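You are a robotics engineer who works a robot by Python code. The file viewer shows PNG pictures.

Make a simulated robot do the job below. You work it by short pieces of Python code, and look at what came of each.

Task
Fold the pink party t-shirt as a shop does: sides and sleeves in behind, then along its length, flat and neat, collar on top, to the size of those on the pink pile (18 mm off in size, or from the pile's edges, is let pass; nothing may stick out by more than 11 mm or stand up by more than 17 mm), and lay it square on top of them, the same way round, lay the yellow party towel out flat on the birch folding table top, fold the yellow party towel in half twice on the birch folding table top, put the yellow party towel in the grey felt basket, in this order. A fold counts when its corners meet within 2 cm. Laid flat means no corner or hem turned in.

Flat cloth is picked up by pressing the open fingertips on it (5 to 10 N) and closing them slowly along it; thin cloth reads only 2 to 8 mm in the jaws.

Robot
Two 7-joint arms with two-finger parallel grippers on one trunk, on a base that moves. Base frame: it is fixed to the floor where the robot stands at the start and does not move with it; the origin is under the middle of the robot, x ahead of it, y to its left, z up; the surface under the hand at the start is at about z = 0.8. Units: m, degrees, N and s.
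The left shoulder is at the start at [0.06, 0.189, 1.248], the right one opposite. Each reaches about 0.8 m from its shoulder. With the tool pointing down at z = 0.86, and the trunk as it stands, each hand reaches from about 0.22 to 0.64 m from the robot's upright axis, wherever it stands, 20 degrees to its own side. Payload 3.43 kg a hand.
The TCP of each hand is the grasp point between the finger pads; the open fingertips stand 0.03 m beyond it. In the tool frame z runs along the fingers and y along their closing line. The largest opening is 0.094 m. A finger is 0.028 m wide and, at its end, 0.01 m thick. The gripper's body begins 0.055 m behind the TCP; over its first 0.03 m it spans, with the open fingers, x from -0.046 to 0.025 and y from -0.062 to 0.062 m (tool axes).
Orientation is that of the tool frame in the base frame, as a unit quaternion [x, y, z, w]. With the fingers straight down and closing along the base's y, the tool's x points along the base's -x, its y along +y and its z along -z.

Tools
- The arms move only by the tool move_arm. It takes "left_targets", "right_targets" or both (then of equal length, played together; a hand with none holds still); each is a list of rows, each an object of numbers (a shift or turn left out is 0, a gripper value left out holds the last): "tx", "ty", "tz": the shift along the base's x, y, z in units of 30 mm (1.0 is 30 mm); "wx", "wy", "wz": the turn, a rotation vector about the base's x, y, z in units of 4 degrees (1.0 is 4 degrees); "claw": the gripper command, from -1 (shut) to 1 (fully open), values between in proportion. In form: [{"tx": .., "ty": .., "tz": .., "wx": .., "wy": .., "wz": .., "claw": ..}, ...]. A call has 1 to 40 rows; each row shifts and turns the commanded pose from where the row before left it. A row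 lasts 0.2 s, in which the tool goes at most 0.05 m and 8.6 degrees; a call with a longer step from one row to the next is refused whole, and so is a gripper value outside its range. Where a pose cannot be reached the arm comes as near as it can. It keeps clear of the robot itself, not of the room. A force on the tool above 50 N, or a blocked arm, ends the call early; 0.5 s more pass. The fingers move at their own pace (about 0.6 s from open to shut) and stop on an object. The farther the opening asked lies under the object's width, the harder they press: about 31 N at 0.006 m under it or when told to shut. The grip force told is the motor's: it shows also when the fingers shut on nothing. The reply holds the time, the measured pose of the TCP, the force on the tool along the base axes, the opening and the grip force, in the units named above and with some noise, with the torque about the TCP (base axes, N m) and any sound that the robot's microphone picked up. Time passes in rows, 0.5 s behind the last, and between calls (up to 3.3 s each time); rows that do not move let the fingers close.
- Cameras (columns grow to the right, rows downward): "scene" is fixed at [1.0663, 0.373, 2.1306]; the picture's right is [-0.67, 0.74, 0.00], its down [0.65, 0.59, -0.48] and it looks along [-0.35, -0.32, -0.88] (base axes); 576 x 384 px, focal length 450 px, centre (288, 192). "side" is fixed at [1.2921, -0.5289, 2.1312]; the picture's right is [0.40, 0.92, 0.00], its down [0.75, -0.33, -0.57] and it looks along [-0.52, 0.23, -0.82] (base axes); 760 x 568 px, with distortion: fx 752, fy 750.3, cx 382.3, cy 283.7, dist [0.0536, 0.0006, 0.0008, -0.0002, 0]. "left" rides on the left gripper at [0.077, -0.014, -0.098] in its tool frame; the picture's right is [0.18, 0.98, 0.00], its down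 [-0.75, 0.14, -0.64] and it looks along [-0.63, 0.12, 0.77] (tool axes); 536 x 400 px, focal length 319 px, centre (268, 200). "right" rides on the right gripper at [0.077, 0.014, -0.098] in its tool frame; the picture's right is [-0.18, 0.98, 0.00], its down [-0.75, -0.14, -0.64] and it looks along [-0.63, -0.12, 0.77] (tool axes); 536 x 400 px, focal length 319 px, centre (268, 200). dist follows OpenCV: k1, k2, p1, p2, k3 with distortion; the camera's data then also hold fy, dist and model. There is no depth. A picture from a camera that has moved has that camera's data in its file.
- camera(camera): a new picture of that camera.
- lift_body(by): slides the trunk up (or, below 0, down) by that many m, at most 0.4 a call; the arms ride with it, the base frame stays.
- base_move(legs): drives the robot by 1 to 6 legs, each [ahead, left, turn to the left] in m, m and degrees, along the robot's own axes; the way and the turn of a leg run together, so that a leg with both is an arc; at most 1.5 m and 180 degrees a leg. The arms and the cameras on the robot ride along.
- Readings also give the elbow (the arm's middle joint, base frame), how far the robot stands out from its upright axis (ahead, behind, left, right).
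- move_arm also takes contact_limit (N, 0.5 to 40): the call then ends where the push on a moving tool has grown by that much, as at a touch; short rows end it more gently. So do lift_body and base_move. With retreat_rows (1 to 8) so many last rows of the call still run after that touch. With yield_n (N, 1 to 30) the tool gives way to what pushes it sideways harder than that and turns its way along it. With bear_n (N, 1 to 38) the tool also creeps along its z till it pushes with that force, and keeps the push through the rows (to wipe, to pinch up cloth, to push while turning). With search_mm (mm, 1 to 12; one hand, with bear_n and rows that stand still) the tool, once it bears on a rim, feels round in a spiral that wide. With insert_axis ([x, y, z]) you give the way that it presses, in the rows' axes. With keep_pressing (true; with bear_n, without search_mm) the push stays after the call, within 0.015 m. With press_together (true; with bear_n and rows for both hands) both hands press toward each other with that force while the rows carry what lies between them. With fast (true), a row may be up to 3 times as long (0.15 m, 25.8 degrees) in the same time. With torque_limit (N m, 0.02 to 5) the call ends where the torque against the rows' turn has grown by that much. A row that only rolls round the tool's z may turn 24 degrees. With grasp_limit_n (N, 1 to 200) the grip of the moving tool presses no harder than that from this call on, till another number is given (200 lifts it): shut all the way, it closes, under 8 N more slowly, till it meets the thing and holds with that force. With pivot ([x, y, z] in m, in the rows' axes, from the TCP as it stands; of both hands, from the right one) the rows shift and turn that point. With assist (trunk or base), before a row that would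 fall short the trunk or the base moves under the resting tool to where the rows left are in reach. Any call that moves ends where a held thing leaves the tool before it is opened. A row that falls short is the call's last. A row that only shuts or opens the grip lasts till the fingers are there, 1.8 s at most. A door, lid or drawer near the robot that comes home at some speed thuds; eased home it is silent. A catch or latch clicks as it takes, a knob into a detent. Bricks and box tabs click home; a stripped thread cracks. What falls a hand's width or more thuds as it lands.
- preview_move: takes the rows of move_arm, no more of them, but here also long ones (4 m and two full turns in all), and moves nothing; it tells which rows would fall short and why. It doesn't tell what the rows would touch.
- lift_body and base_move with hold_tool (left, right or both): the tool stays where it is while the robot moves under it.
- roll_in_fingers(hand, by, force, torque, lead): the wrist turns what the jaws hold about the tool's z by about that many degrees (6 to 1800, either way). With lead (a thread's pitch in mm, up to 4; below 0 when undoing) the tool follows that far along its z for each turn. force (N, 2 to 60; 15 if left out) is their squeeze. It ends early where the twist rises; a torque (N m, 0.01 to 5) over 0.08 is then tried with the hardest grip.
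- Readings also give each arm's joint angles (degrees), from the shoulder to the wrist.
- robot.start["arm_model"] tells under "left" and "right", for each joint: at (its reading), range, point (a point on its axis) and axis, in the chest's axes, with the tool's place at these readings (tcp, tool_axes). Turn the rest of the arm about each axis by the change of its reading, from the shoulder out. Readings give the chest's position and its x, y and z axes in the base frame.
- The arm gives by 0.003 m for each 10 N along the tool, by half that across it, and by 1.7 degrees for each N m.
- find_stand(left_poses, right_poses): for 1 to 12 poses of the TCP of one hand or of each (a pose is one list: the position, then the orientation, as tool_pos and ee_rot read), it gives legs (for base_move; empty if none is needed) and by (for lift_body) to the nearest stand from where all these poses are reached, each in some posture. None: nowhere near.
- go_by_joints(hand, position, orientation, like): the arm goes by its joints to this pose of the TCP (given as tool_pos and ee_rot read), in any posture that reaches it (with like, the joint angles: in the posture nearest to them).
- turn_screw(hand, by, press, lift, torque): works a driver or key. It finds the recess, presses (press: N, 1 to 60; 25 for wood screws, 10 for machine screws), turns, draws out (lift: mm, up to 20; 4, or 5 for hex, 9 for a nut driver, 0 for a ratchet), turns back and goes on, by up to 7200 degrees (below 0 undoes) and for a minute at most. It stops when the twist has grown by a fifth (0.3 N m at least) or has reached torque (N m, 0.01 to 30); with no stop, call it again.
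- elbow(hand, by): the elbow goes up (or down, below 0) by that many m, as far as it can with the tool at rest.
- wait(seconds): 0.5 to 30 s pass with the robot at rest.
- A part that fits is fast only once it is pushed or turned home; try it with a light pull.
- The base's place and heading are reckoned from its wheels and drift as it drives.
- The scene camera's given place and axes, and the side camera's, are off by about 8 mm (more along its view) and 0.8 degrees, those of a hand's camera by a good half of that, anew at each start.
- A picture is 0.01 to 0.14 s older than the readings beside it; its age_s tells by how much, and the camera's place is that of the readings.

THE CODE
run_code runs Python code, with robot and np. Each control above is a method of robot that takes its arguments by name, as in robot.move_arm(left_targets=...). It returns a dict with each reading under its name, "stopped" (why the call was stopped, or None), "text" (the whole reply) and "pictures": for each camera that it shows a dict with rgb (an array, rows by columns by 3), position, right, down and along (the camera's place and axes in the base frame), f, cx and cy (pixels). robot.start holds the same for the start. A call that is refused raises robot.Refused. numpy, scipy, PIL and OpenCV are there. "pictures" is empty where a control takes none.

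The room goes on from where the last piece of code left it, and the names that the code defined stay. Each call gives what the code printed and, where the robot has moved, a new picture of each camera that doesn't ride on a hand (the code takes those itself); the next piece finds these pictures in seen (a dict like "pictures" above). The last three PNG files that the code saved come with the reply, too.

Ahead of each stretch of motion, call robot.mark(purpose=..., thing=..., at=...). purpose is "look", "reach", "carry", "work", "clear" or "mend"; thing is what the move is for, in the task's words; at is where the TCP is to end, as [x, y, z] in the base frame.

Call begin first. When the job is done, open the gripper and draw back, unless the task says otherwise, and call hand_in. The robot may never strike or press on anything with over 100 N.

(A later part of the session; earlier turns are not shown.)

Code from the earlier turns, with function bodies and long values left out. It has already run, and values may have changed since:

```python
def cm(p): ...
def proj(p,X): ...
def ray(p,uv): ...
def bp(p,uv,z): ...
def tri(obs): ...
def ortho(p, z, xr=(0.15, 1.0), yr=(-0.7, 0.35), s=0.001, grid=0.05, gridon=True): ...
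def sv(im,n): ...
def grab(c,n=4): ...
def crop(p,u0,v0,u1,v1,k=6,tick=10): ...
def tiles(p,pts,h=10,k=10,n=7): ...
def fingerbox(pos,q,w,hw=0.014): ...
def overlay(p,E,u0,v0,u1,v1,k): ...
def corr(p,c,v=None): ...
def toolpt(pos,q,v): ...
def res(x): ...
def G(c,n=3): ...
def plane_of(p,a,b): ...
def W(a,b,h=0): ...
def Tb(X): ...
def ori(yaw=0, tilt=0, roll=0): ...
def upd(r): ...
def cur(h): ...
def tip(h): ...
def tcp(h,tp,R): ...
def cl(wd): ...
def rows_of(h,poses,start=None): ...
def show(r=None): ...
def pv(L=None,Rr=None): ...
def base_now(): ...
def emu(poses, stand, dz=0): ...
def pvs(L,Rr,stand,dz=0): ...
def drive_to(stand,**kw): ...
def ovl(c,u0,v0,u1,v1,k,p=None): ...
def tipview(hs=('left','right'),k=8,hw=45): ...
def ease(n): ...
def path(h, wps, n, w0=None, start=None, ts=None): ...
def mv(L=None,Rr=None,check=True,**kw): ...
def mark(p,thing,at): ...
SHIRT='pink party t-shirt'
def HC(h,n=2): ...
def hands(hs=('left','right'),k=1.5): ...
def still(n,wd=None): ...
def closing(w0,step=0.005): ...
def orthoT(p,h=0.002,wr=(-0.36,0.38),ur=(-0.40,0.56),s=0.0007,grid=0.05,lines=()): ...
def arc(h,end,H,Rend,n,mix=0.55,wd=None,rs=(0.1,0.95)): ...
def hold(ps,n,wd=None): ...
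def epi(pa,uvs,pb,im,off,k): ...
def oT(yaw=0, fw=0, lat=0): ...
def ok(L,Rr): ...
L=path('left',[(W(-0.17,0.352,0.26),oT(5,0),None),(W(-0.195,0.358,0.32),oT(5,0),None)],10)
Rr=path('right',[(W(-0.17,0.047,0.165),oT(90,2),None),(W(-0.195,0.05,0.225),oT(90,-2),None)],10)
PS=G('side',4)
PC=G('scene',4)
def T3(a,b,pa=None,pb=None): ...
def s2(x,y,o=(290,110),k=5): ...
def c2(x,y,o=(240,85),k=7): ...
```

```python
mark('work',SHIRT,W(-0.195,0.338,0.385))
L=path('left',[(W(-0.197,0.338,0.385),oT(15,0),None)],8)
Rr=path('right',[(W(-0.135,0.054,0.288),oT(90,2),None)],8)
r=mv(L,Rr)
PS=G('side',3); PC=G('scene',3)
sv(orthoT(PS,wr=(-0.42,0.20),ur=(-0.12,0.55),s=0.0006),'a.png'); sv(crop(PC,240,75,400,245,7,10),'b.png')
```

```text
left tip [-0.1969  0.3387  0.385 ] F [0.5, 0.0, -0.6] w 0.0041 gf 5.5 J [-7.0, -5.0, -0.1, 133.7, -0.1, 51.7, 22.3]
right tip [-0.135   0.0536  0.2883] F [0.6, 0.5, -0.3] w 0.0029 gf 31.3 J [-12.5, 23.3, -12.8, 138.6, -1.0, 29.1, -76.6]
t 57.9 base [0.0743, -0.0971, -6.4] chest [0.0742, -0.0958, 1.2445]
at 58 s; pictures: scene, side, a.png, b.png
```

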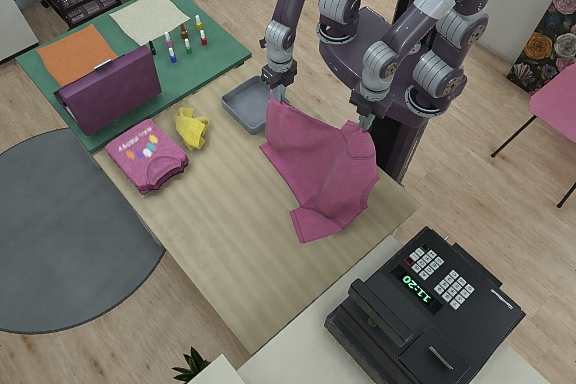

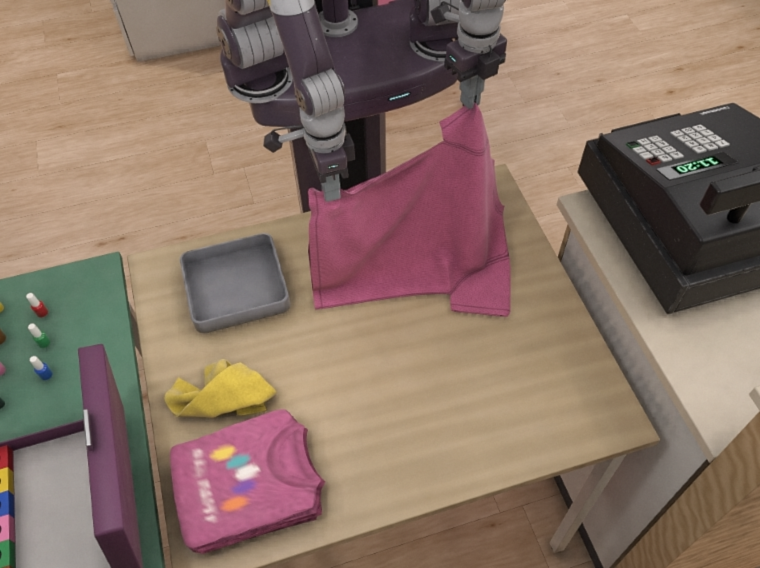

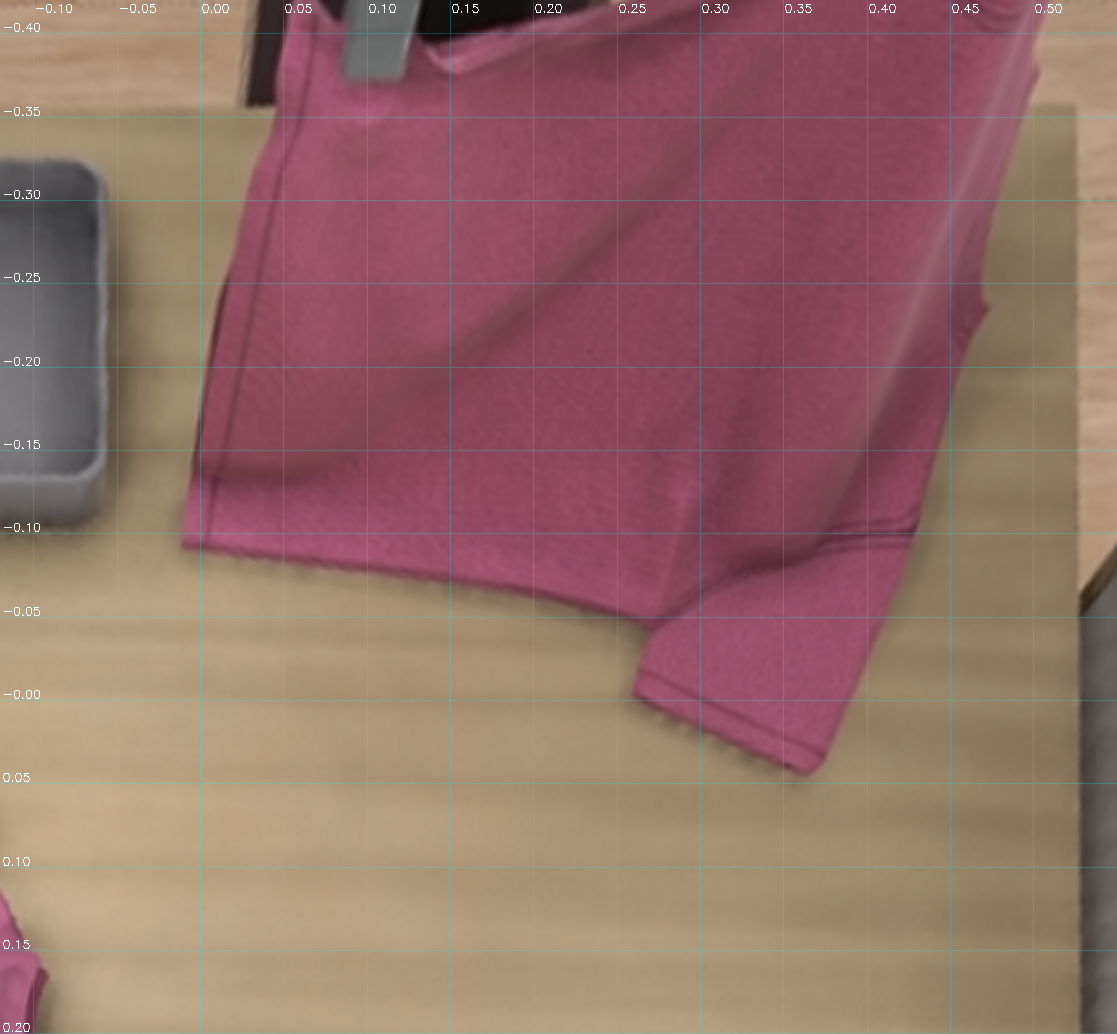

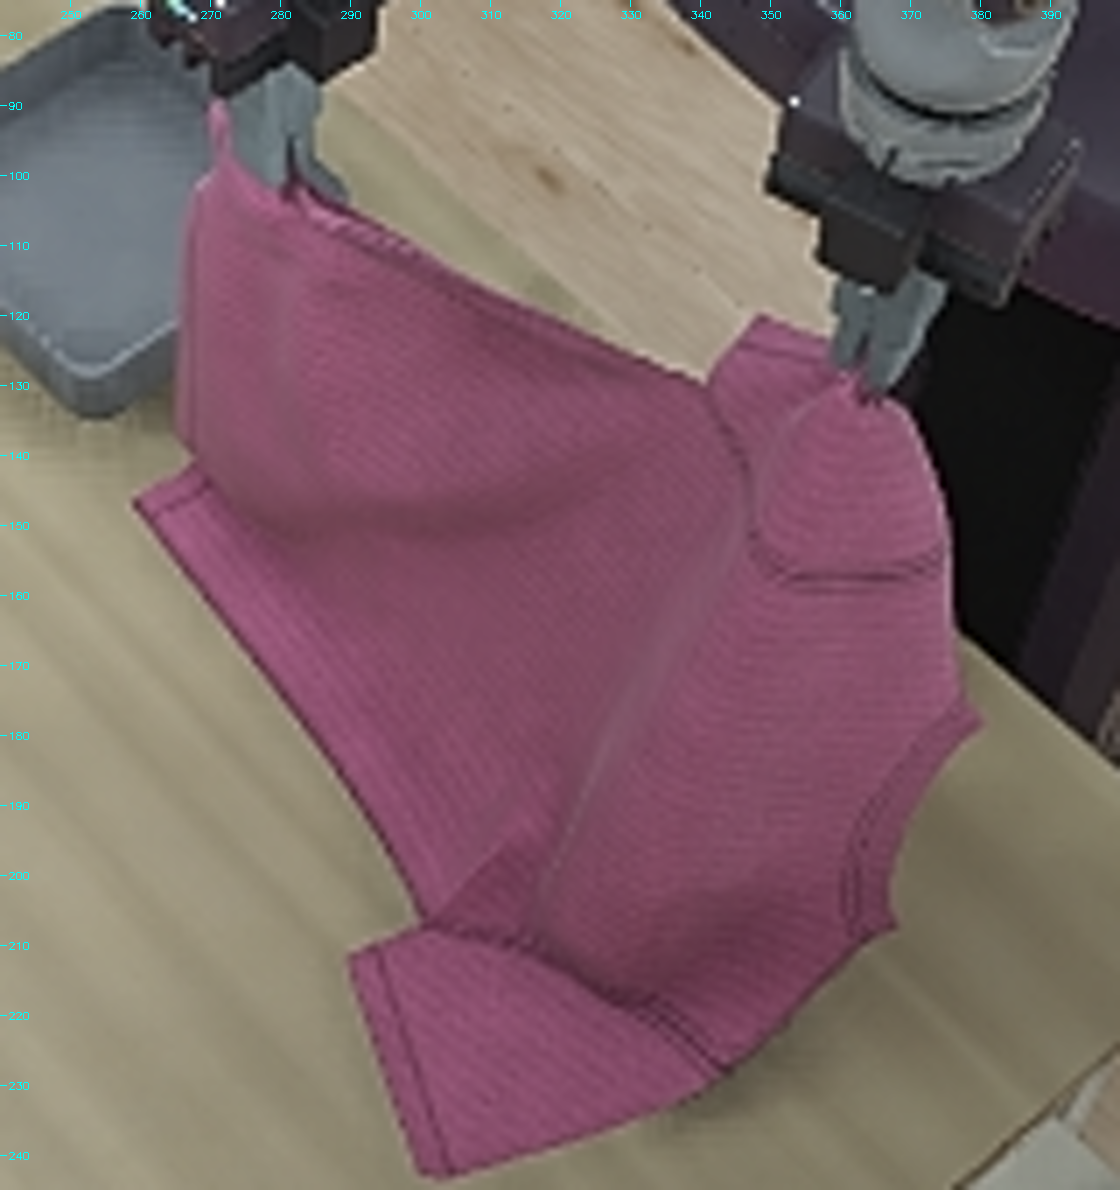

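```python
mark('work',SHIRT,W(-0.068,0.326,0.398))
L=path('left',[(W(-0.068,0.326,0.398),oT(10,22),None)],10)
Rr=path('right',[(W(-0.064,0.033,0.322),oT(90,8),None)],10)
r=mv(L,Rr)
PS=G('side',3); PC=G('scene',3)
sv(orthoT(PS,wr=(-0.42,0.20),ur=(-0.12,0.55),s=0.0006),'a.png'); sv(crop(PC,220,85,380,255,7,10),'b.png')
```

```text
left tip [-0.0676  0.3257  0.3977] F [0.0, -0.2, 0.0] w 0.0041 gf 5.3 J [-8.3, 1.3, 1.9, 125.4, -5.8, 29.5, 22.5]
right tip [-0.0636  0.0331  0.3215] F [0.9, 0.9, -0.2] w 0.0029 gf 30.8 J [-7.4, 25.4, -15.1, 128.7, -2.0, 32.7, -81.1]
t 60.6 base [0.0743, -0.0971, -6.4] chest [0.0746, -0.0959, 1.2445]
at 61 s; pictures: scene, side, a.png, b.png
```

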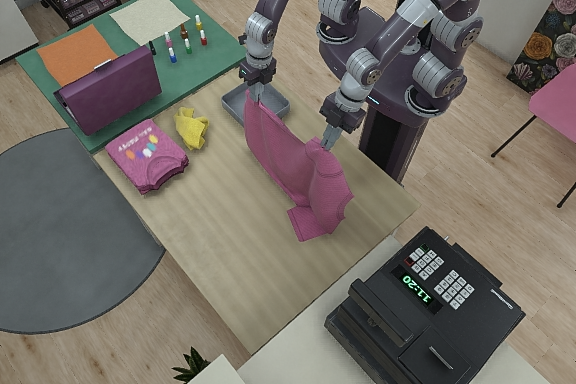

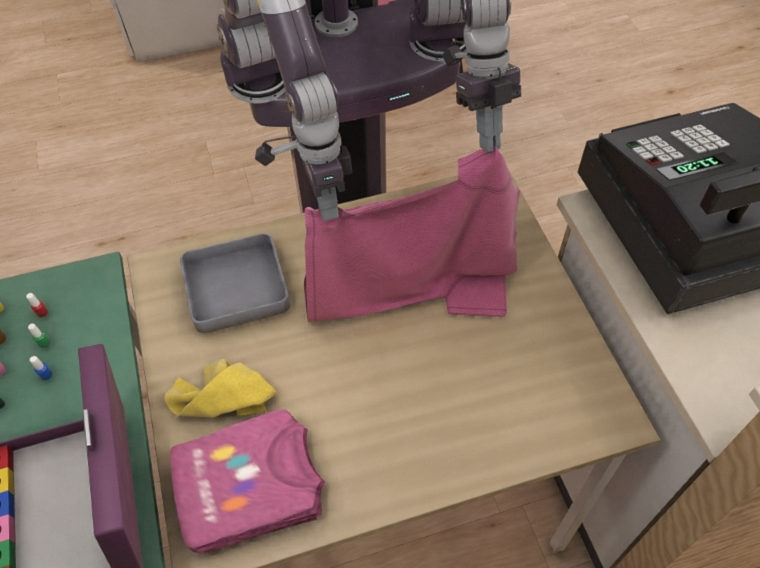

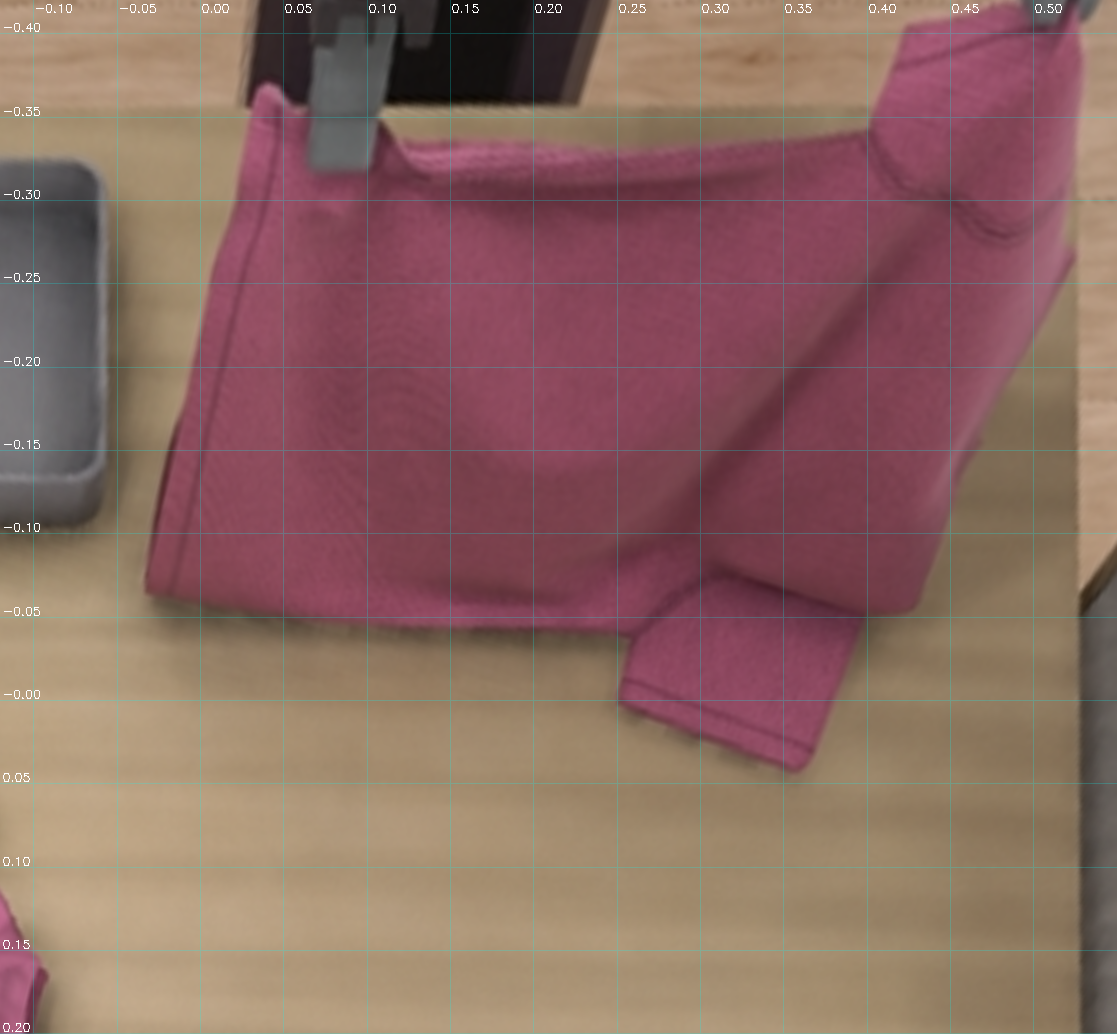

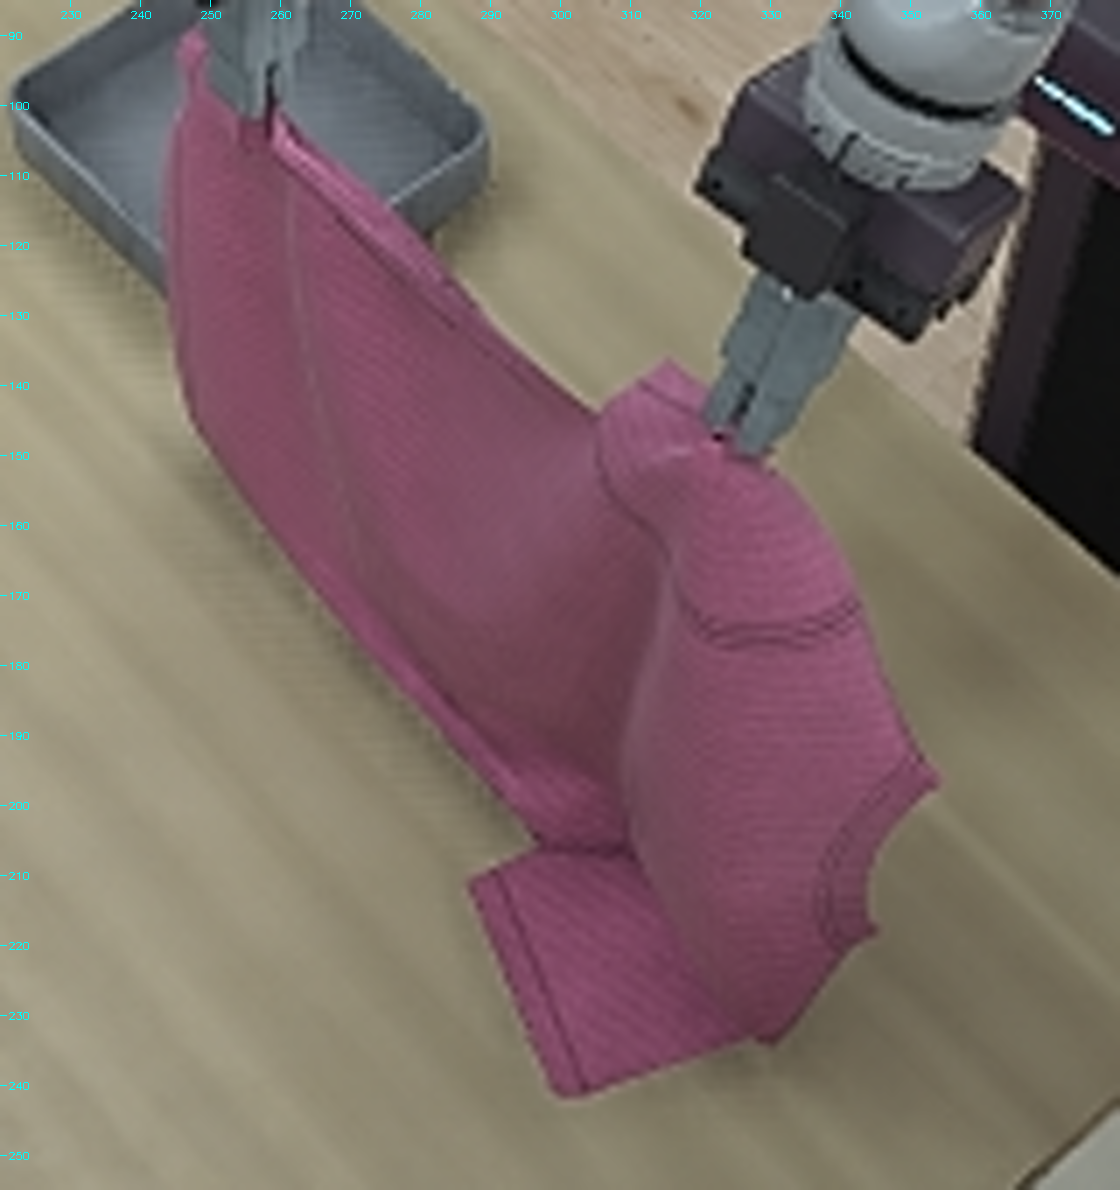

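```python
mark('work',SHIRT,W(-0.145,0.328,0.332))
L=path('left',[(W(-0.11,0.327,0.375),oT(5,14),None),(W(-0.148,0.328,0.332),oT(0,8),None)],9)
Rr=path('right',[(W(-0.105,0.033,0.295),oT(90,5),None),(W(-0.143,0.033,0.253),oT(90,2),None)],9)
r=mv(L,Rr)
PS=G('side',3); PC=G('scene',3)
sv(orthoT(PS,wr=(-0.42,0.20),ur=(-0.12,0.55),s=0.0006),'a.png'); sv(crop(PC,220,85,380,255,7,10),'b.png')
```

```text
left tip [-0.1482  0.3284  0.3314] F [0.4, 0.3, 0.0] w 0.0041 gf 4.7 J [-8.9, 0.8, 6.9, 133.6, -2.9, 30.5, 11.2]
right tip [-0.1429  0.0339  0.2528] F [1.2, 0.9, -0.4] w 0.0029 gf 31.3 J [-9.0, 25.3, -7.5, 140.5, -1.0, 19.6, -80.0]
t 63.1 base [0.0743, -0.0971, -6.4] chest [0.0744, -0.0961, 1.2445]
at 63 s; pictures: scene, side, a.png, b.png
```

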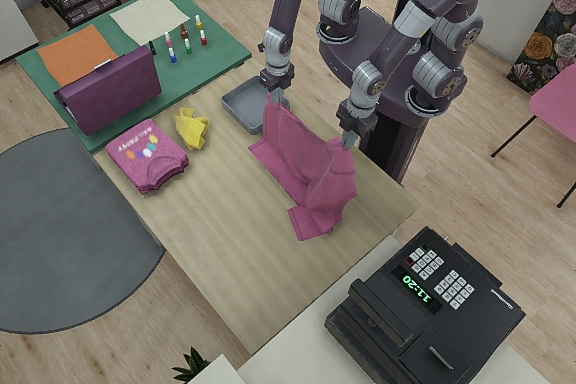

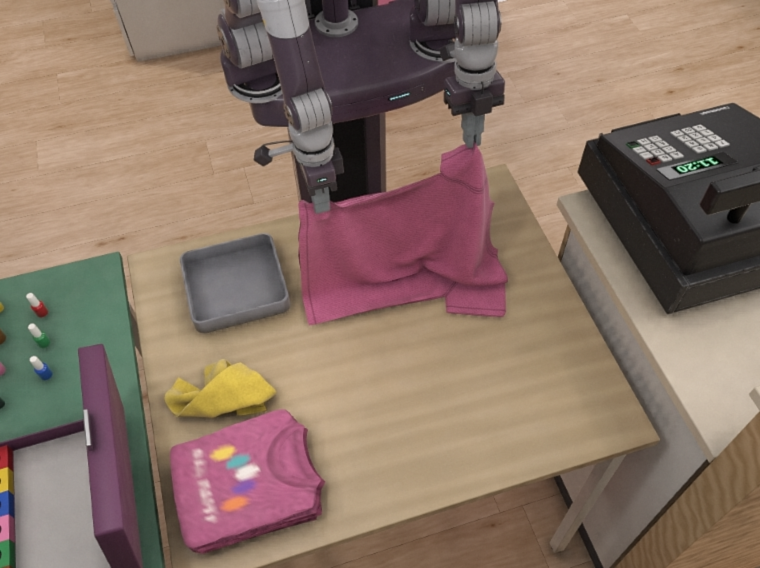

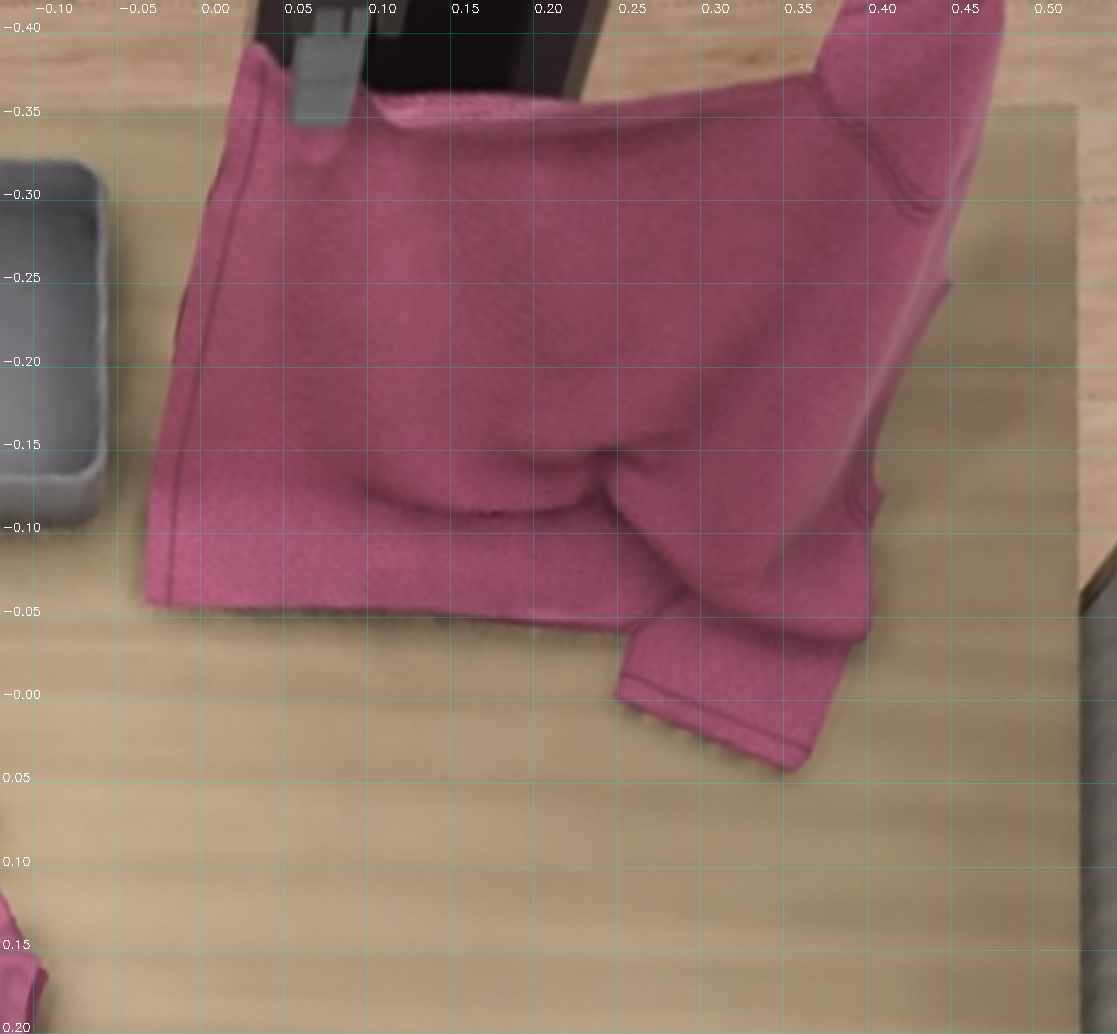

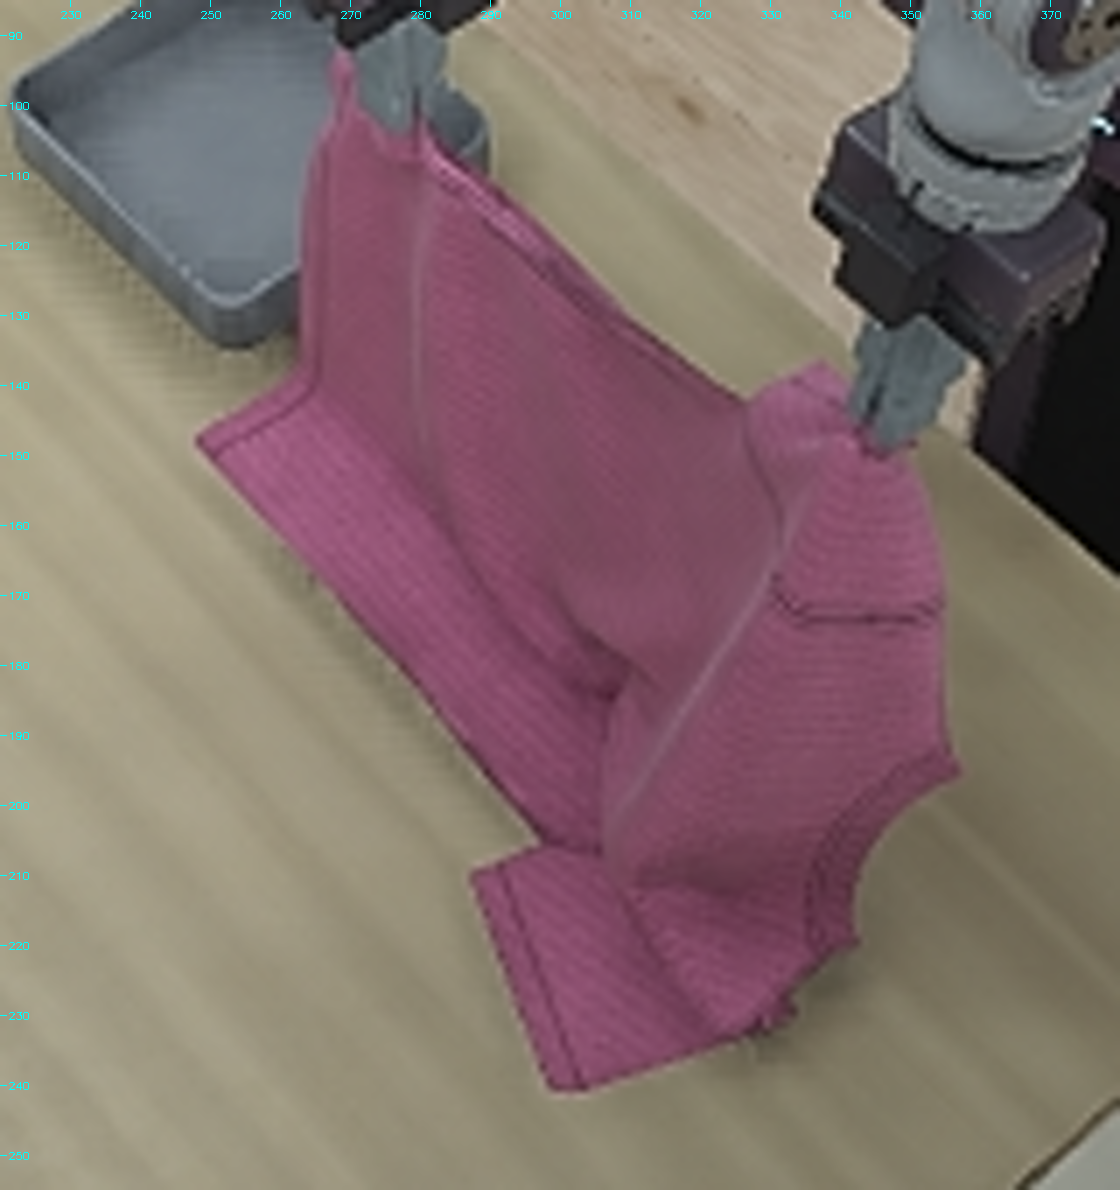

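```python
mark('work',SHIRT,W(-0.2,0.333,0.35))
L=path('left',[(W(-0.2,0.333,0.35),oT(-10,0),None)],6)
Rr=path('right',[(W(-0.16,0.032,0.25),oT(90,0),None)],6)
r=mv(L,Rr)
PS=G('side',3); PC=G('scene',3)
sv(orthoT(PS,wr=(-0.42,0.20),ur=(-0.12,0.55),s=0.0006),'a.png'); sv(crop(PC,220,85,380,255,7,10),'b.png')
```

```text
left tip [-0.1998  0.333   0.351 ] F [0.4, -0.3, -0.3] w 0.0041 gf 5.0 J [-8.1, -3.9, 4.2, 135.6, 0.3, 44.4, -2.2]
right tip [-0.1599  0.0317  0.2502] F [1.3, 1.1, -0.3] w 0.0029 gf 30.7 J [-8.8, 24.1, -7.0, 142.1, -0.3, 20.8, -80.8]
t 64.9 base [0.0743, -0.0971, -6.4] chest [0.0739, -0.0962, 1.2417]
at 65 s; pictures: scene, side, a.png, b.png
```

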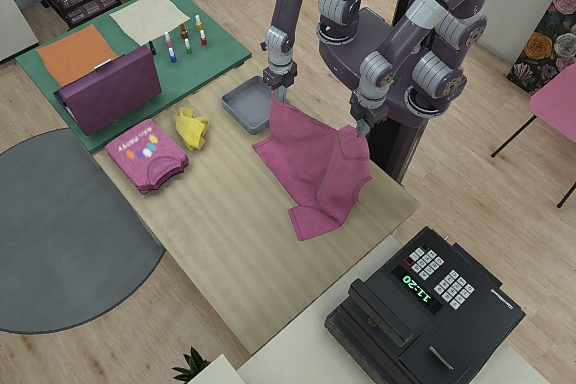

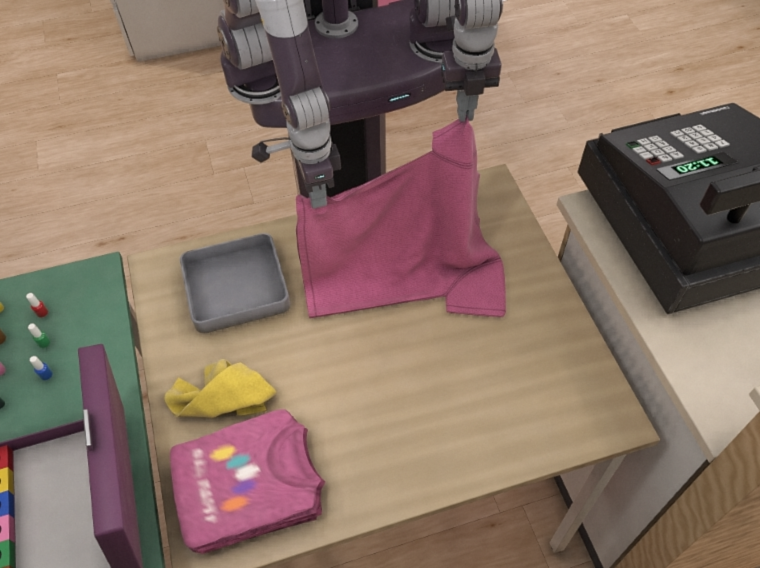

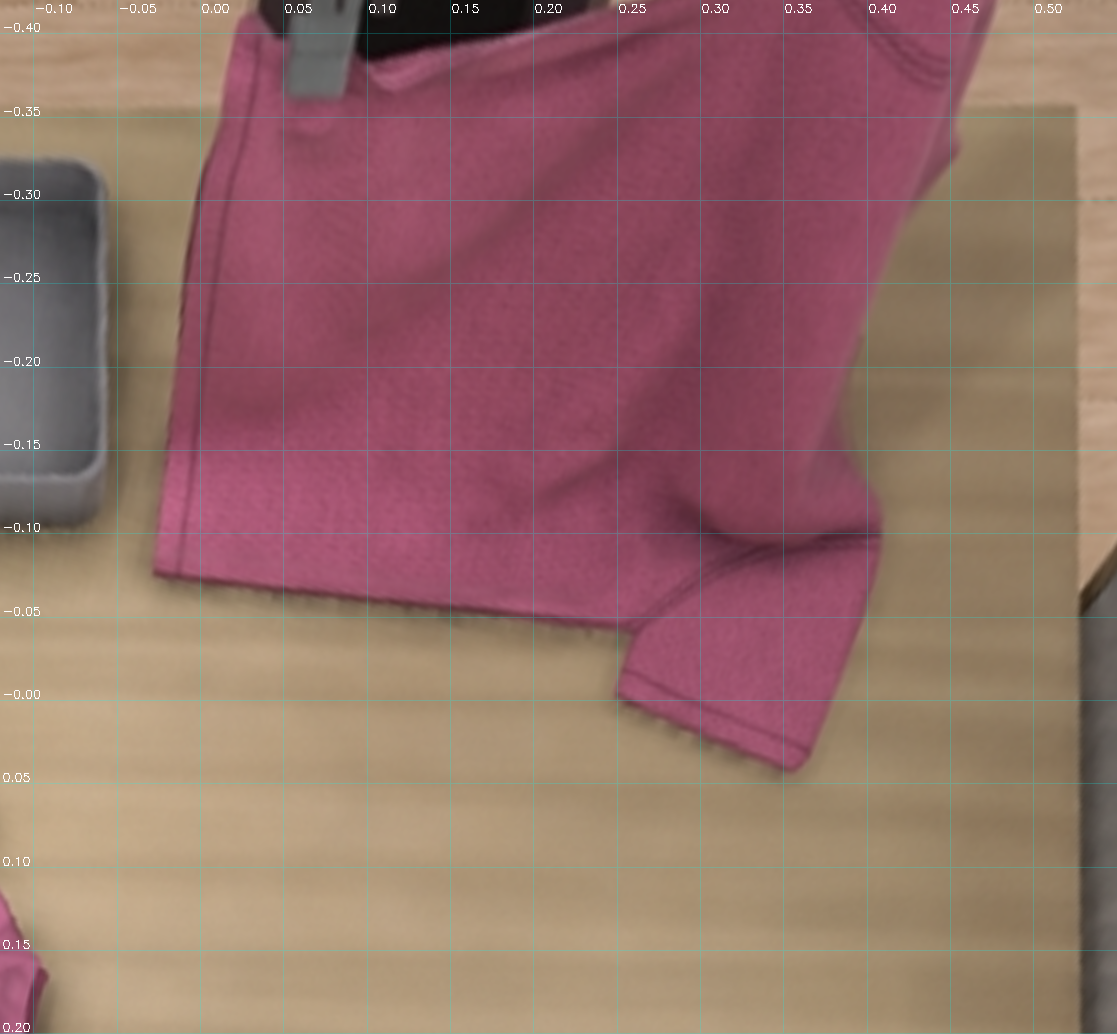

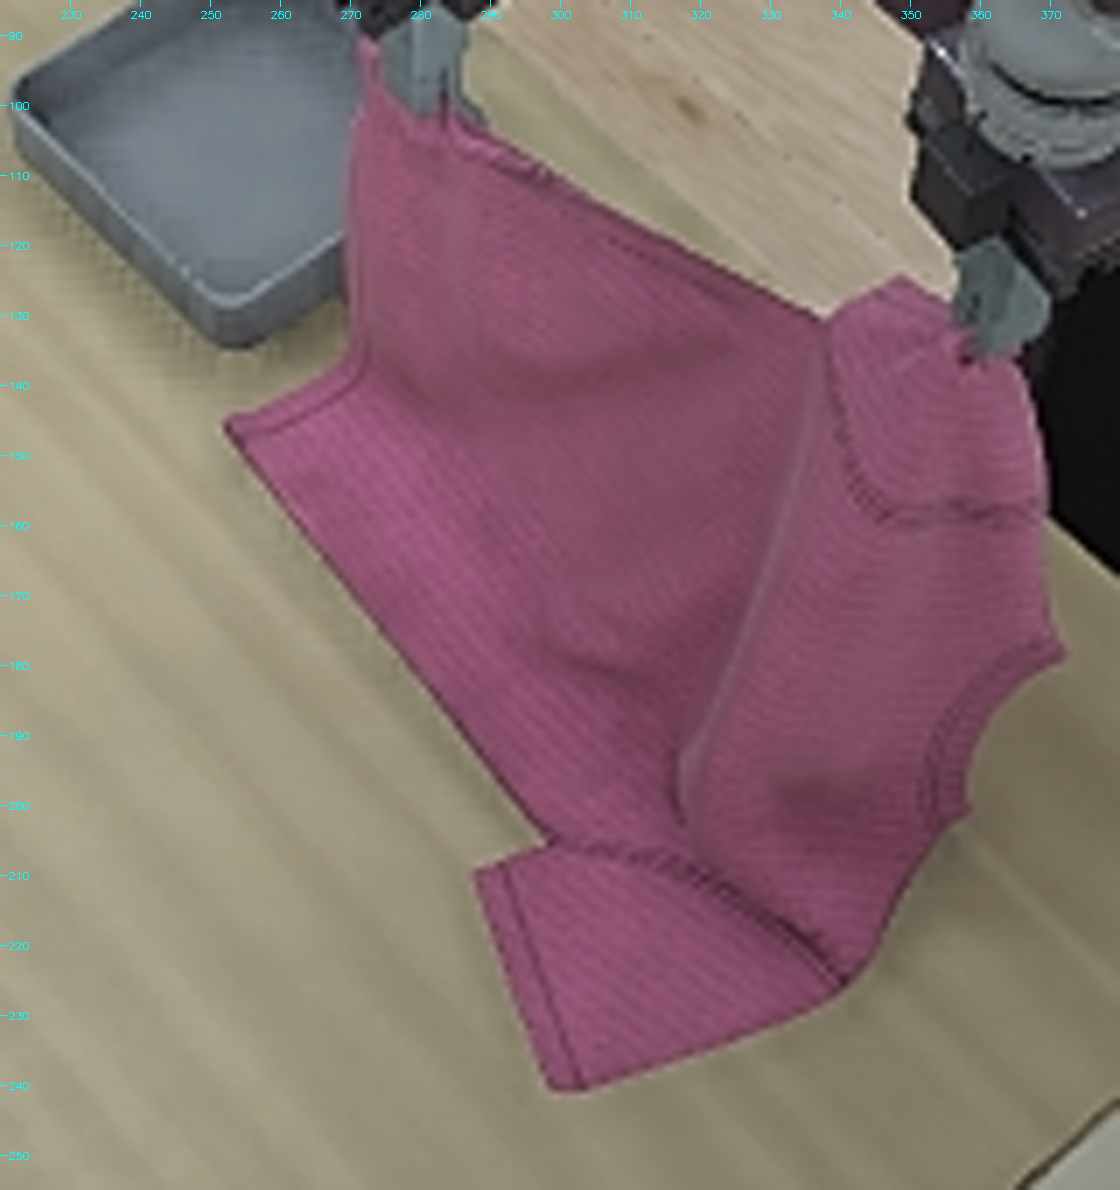

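```python
mark('work',SHIRT,W(0.178,0.32,0.03))
ts=[0.13,0.42,0.72,1.0]
L=path('left',[(W(-0.125,0.333,0.335),oT(-10,6),None),(W(-0.01,0.329,0.24),oT(-18,16),None),(W(0.095,0.324,0.135),oT(-25,24),None),(W(0.182,0.32,0.034),oT(-30,30),None)],26,ts=ts)
Rr=path('right',[(W(-0.145,0.031,0.25),oT(90,2),None),(W(-0.055,0.027,0.178),oT(90,3),None),(W(0.025,0.023,0.098),oT(90,6),None),(W(0.092,0.02,0.02),oT(90,9),None)],26,ts=ts)
r=mv(L,Rr)
PS=G('side',3); PC=G('scene',3)
sv(orthoT(PS,wr=(-0.26,0.30),ur=(-0.12,0.55),s=0.0006),'a.png'); sv(orthoT(PC,wr=(-0.26,0.30),ur=(-0.12,0.55),s=0.0006),'b.png'); sv(hands(),'c.png')
```

```text
left tip [0.1825 0.3197 0.0341] F [-0.2, 0.3, 0.5] w 0.0041 gf 5.3 J [-5.4, 79.0, 11.2, 54.9, -29.3, 5.2, 3.7]
right tip [0.0921 0.0201 0.0196] F [0.6, 0.4, 0.2] w 0.0029 gf 31.1 J [-3.5, 83.1, -7.3, 74.3, -1.4, 21.1, -85.2]
t 71.7 base [0.0743, -0.0971, -6.4] chest [0.0767, -0.0966, 1.2475]
at 72 s; pictures: scene, side, a.png, b.png, c.png
```

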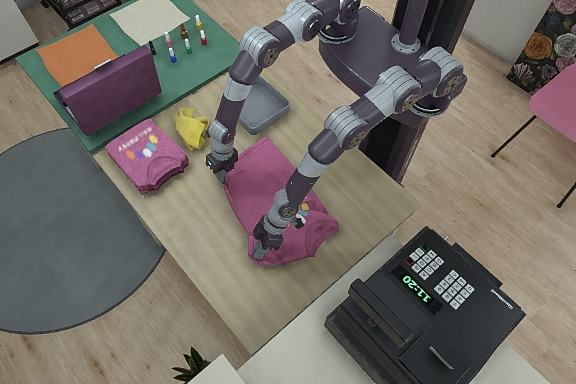

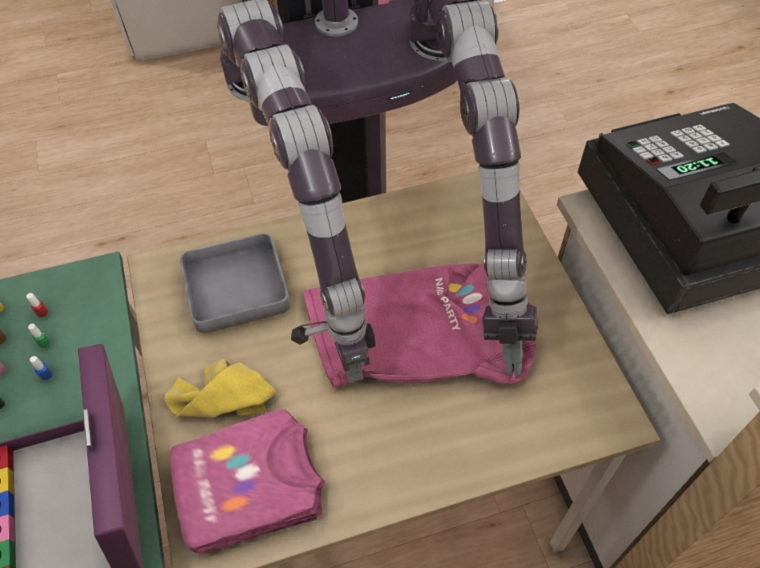

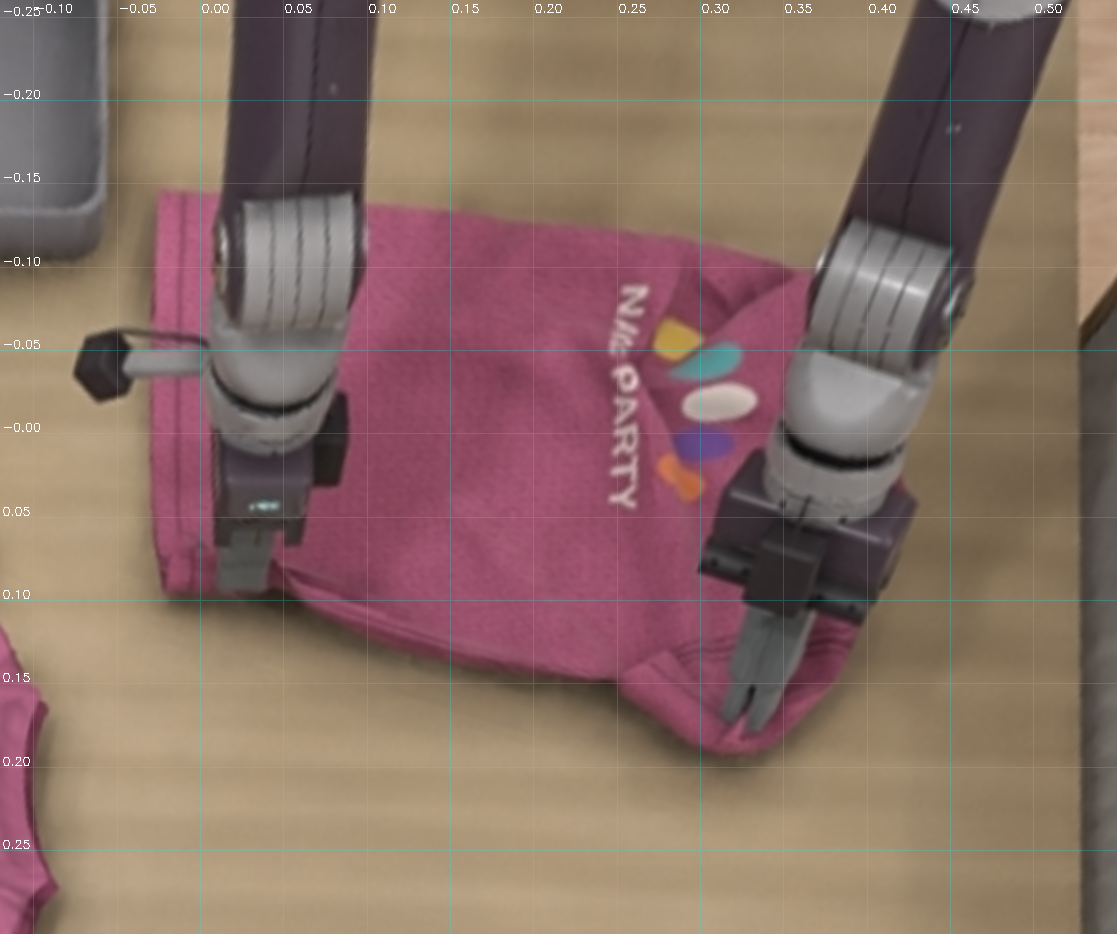

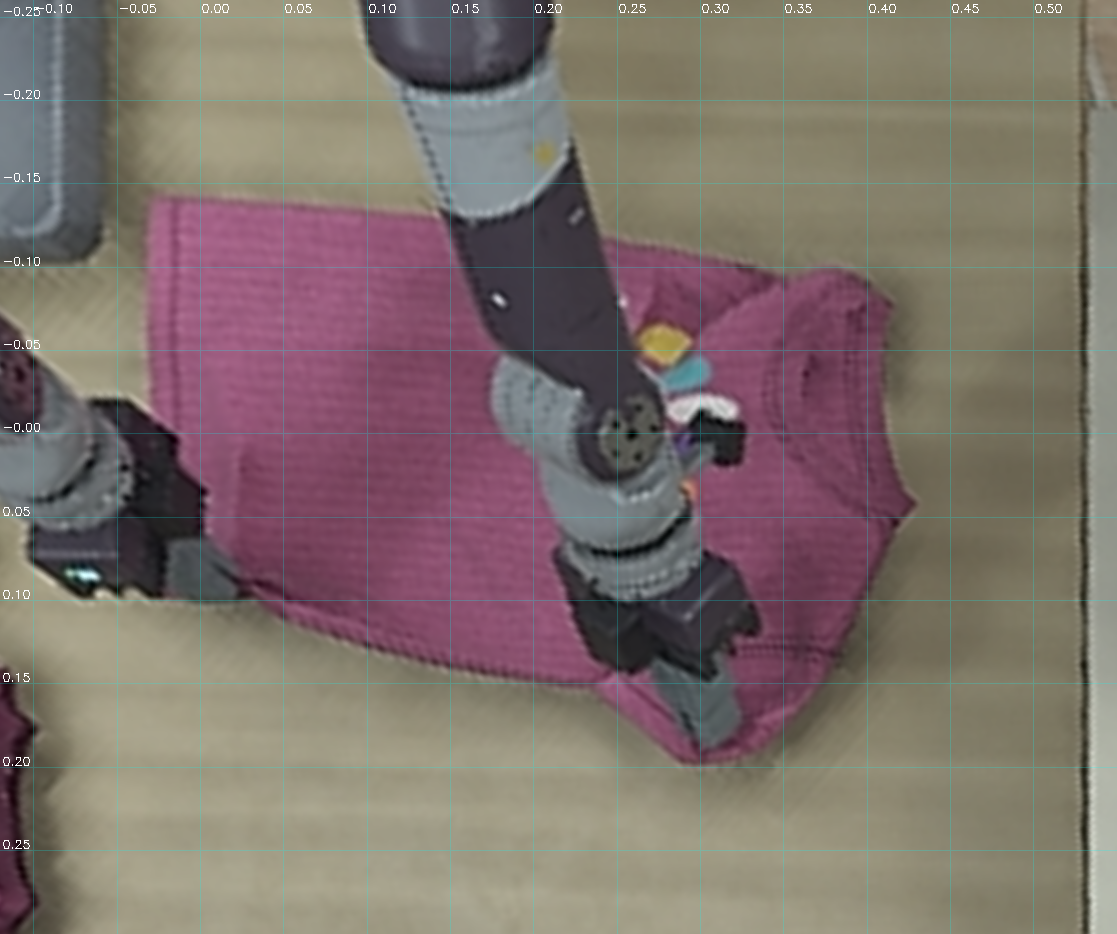

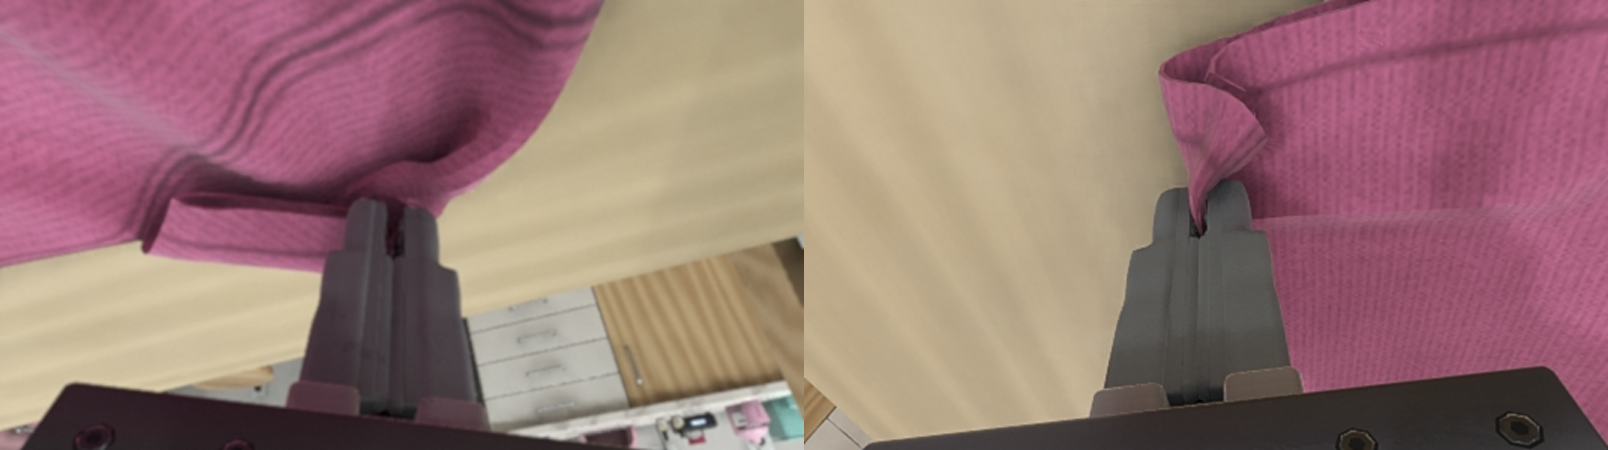

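```python
mark('clear',SHIRT,W(0.12,0.0,0.10))
pR=(W(0.097,0.018,0.014),oT(90,11),0.012); pR2=(W(0.097,0.016,0.013),oT(90,12),0.03)
Rr=[pR,pR2]+path('right',[(W(0.135,0.014,0.013),oT(90,18),0.03),(W(0.16,0.012,0.016),oT(90,22),0.03),(W(0.14,0.008,0.07),oT(90,18),0.04),(W(0.06,0.0,0.10),oT(90,5),0.04)],14,start=pR2,w0=0.03)
pL=(W(0.186,0.32,0.03),oT(-30,30),0.02); pL2=(W(0.19,0.32,0.03),oT(-30,31),0.04)
L=[pL,pL2]+path('left',[(W(0.195,0.325,0.07),oT(-35,32),0.04),(W(0.14,0.39,0.11),oT(-65,20),0.04),(W(0.08,0.44,0.11),oT(-90,8),0.04)],14,start=pL2,w0=0.04)
r=mv(L,Rr)
PS=G('side',3); PC=G('scene',3)
kwS=dict(wr=(-0.22,0.30),ur=(-0.12,0.55),s=0.0005)
sv(orthoT(PS,0.006,**kwS),'a.png'); sv(orthoT(PC,0.006,**kwS),'b.png'); sv(hands(),'c.png')
```

```text
left tip [0.078  0.4406 0.1095] F [-0.5, -0.1, 1.0] w 0.0402 gf 0.1 J [8.6, 65.2, -0.4, 81.1, 2.3, 26.1, -101.0]
right tip [0.0599 0.0003 0.1002] F [0.9, 0.3, -0.3] w 0.0403 gf 0.1 J [-1.3, 66.6, -4.6, 88.2, -0.7, 24.6, -87.9]
t 75.6 base [0.0743, -0.0971, -6.4] chest [0.0766, -0.0961, 1.2475]
at 76 s; pictures: scene, side, a.png, b.png, c.png
```

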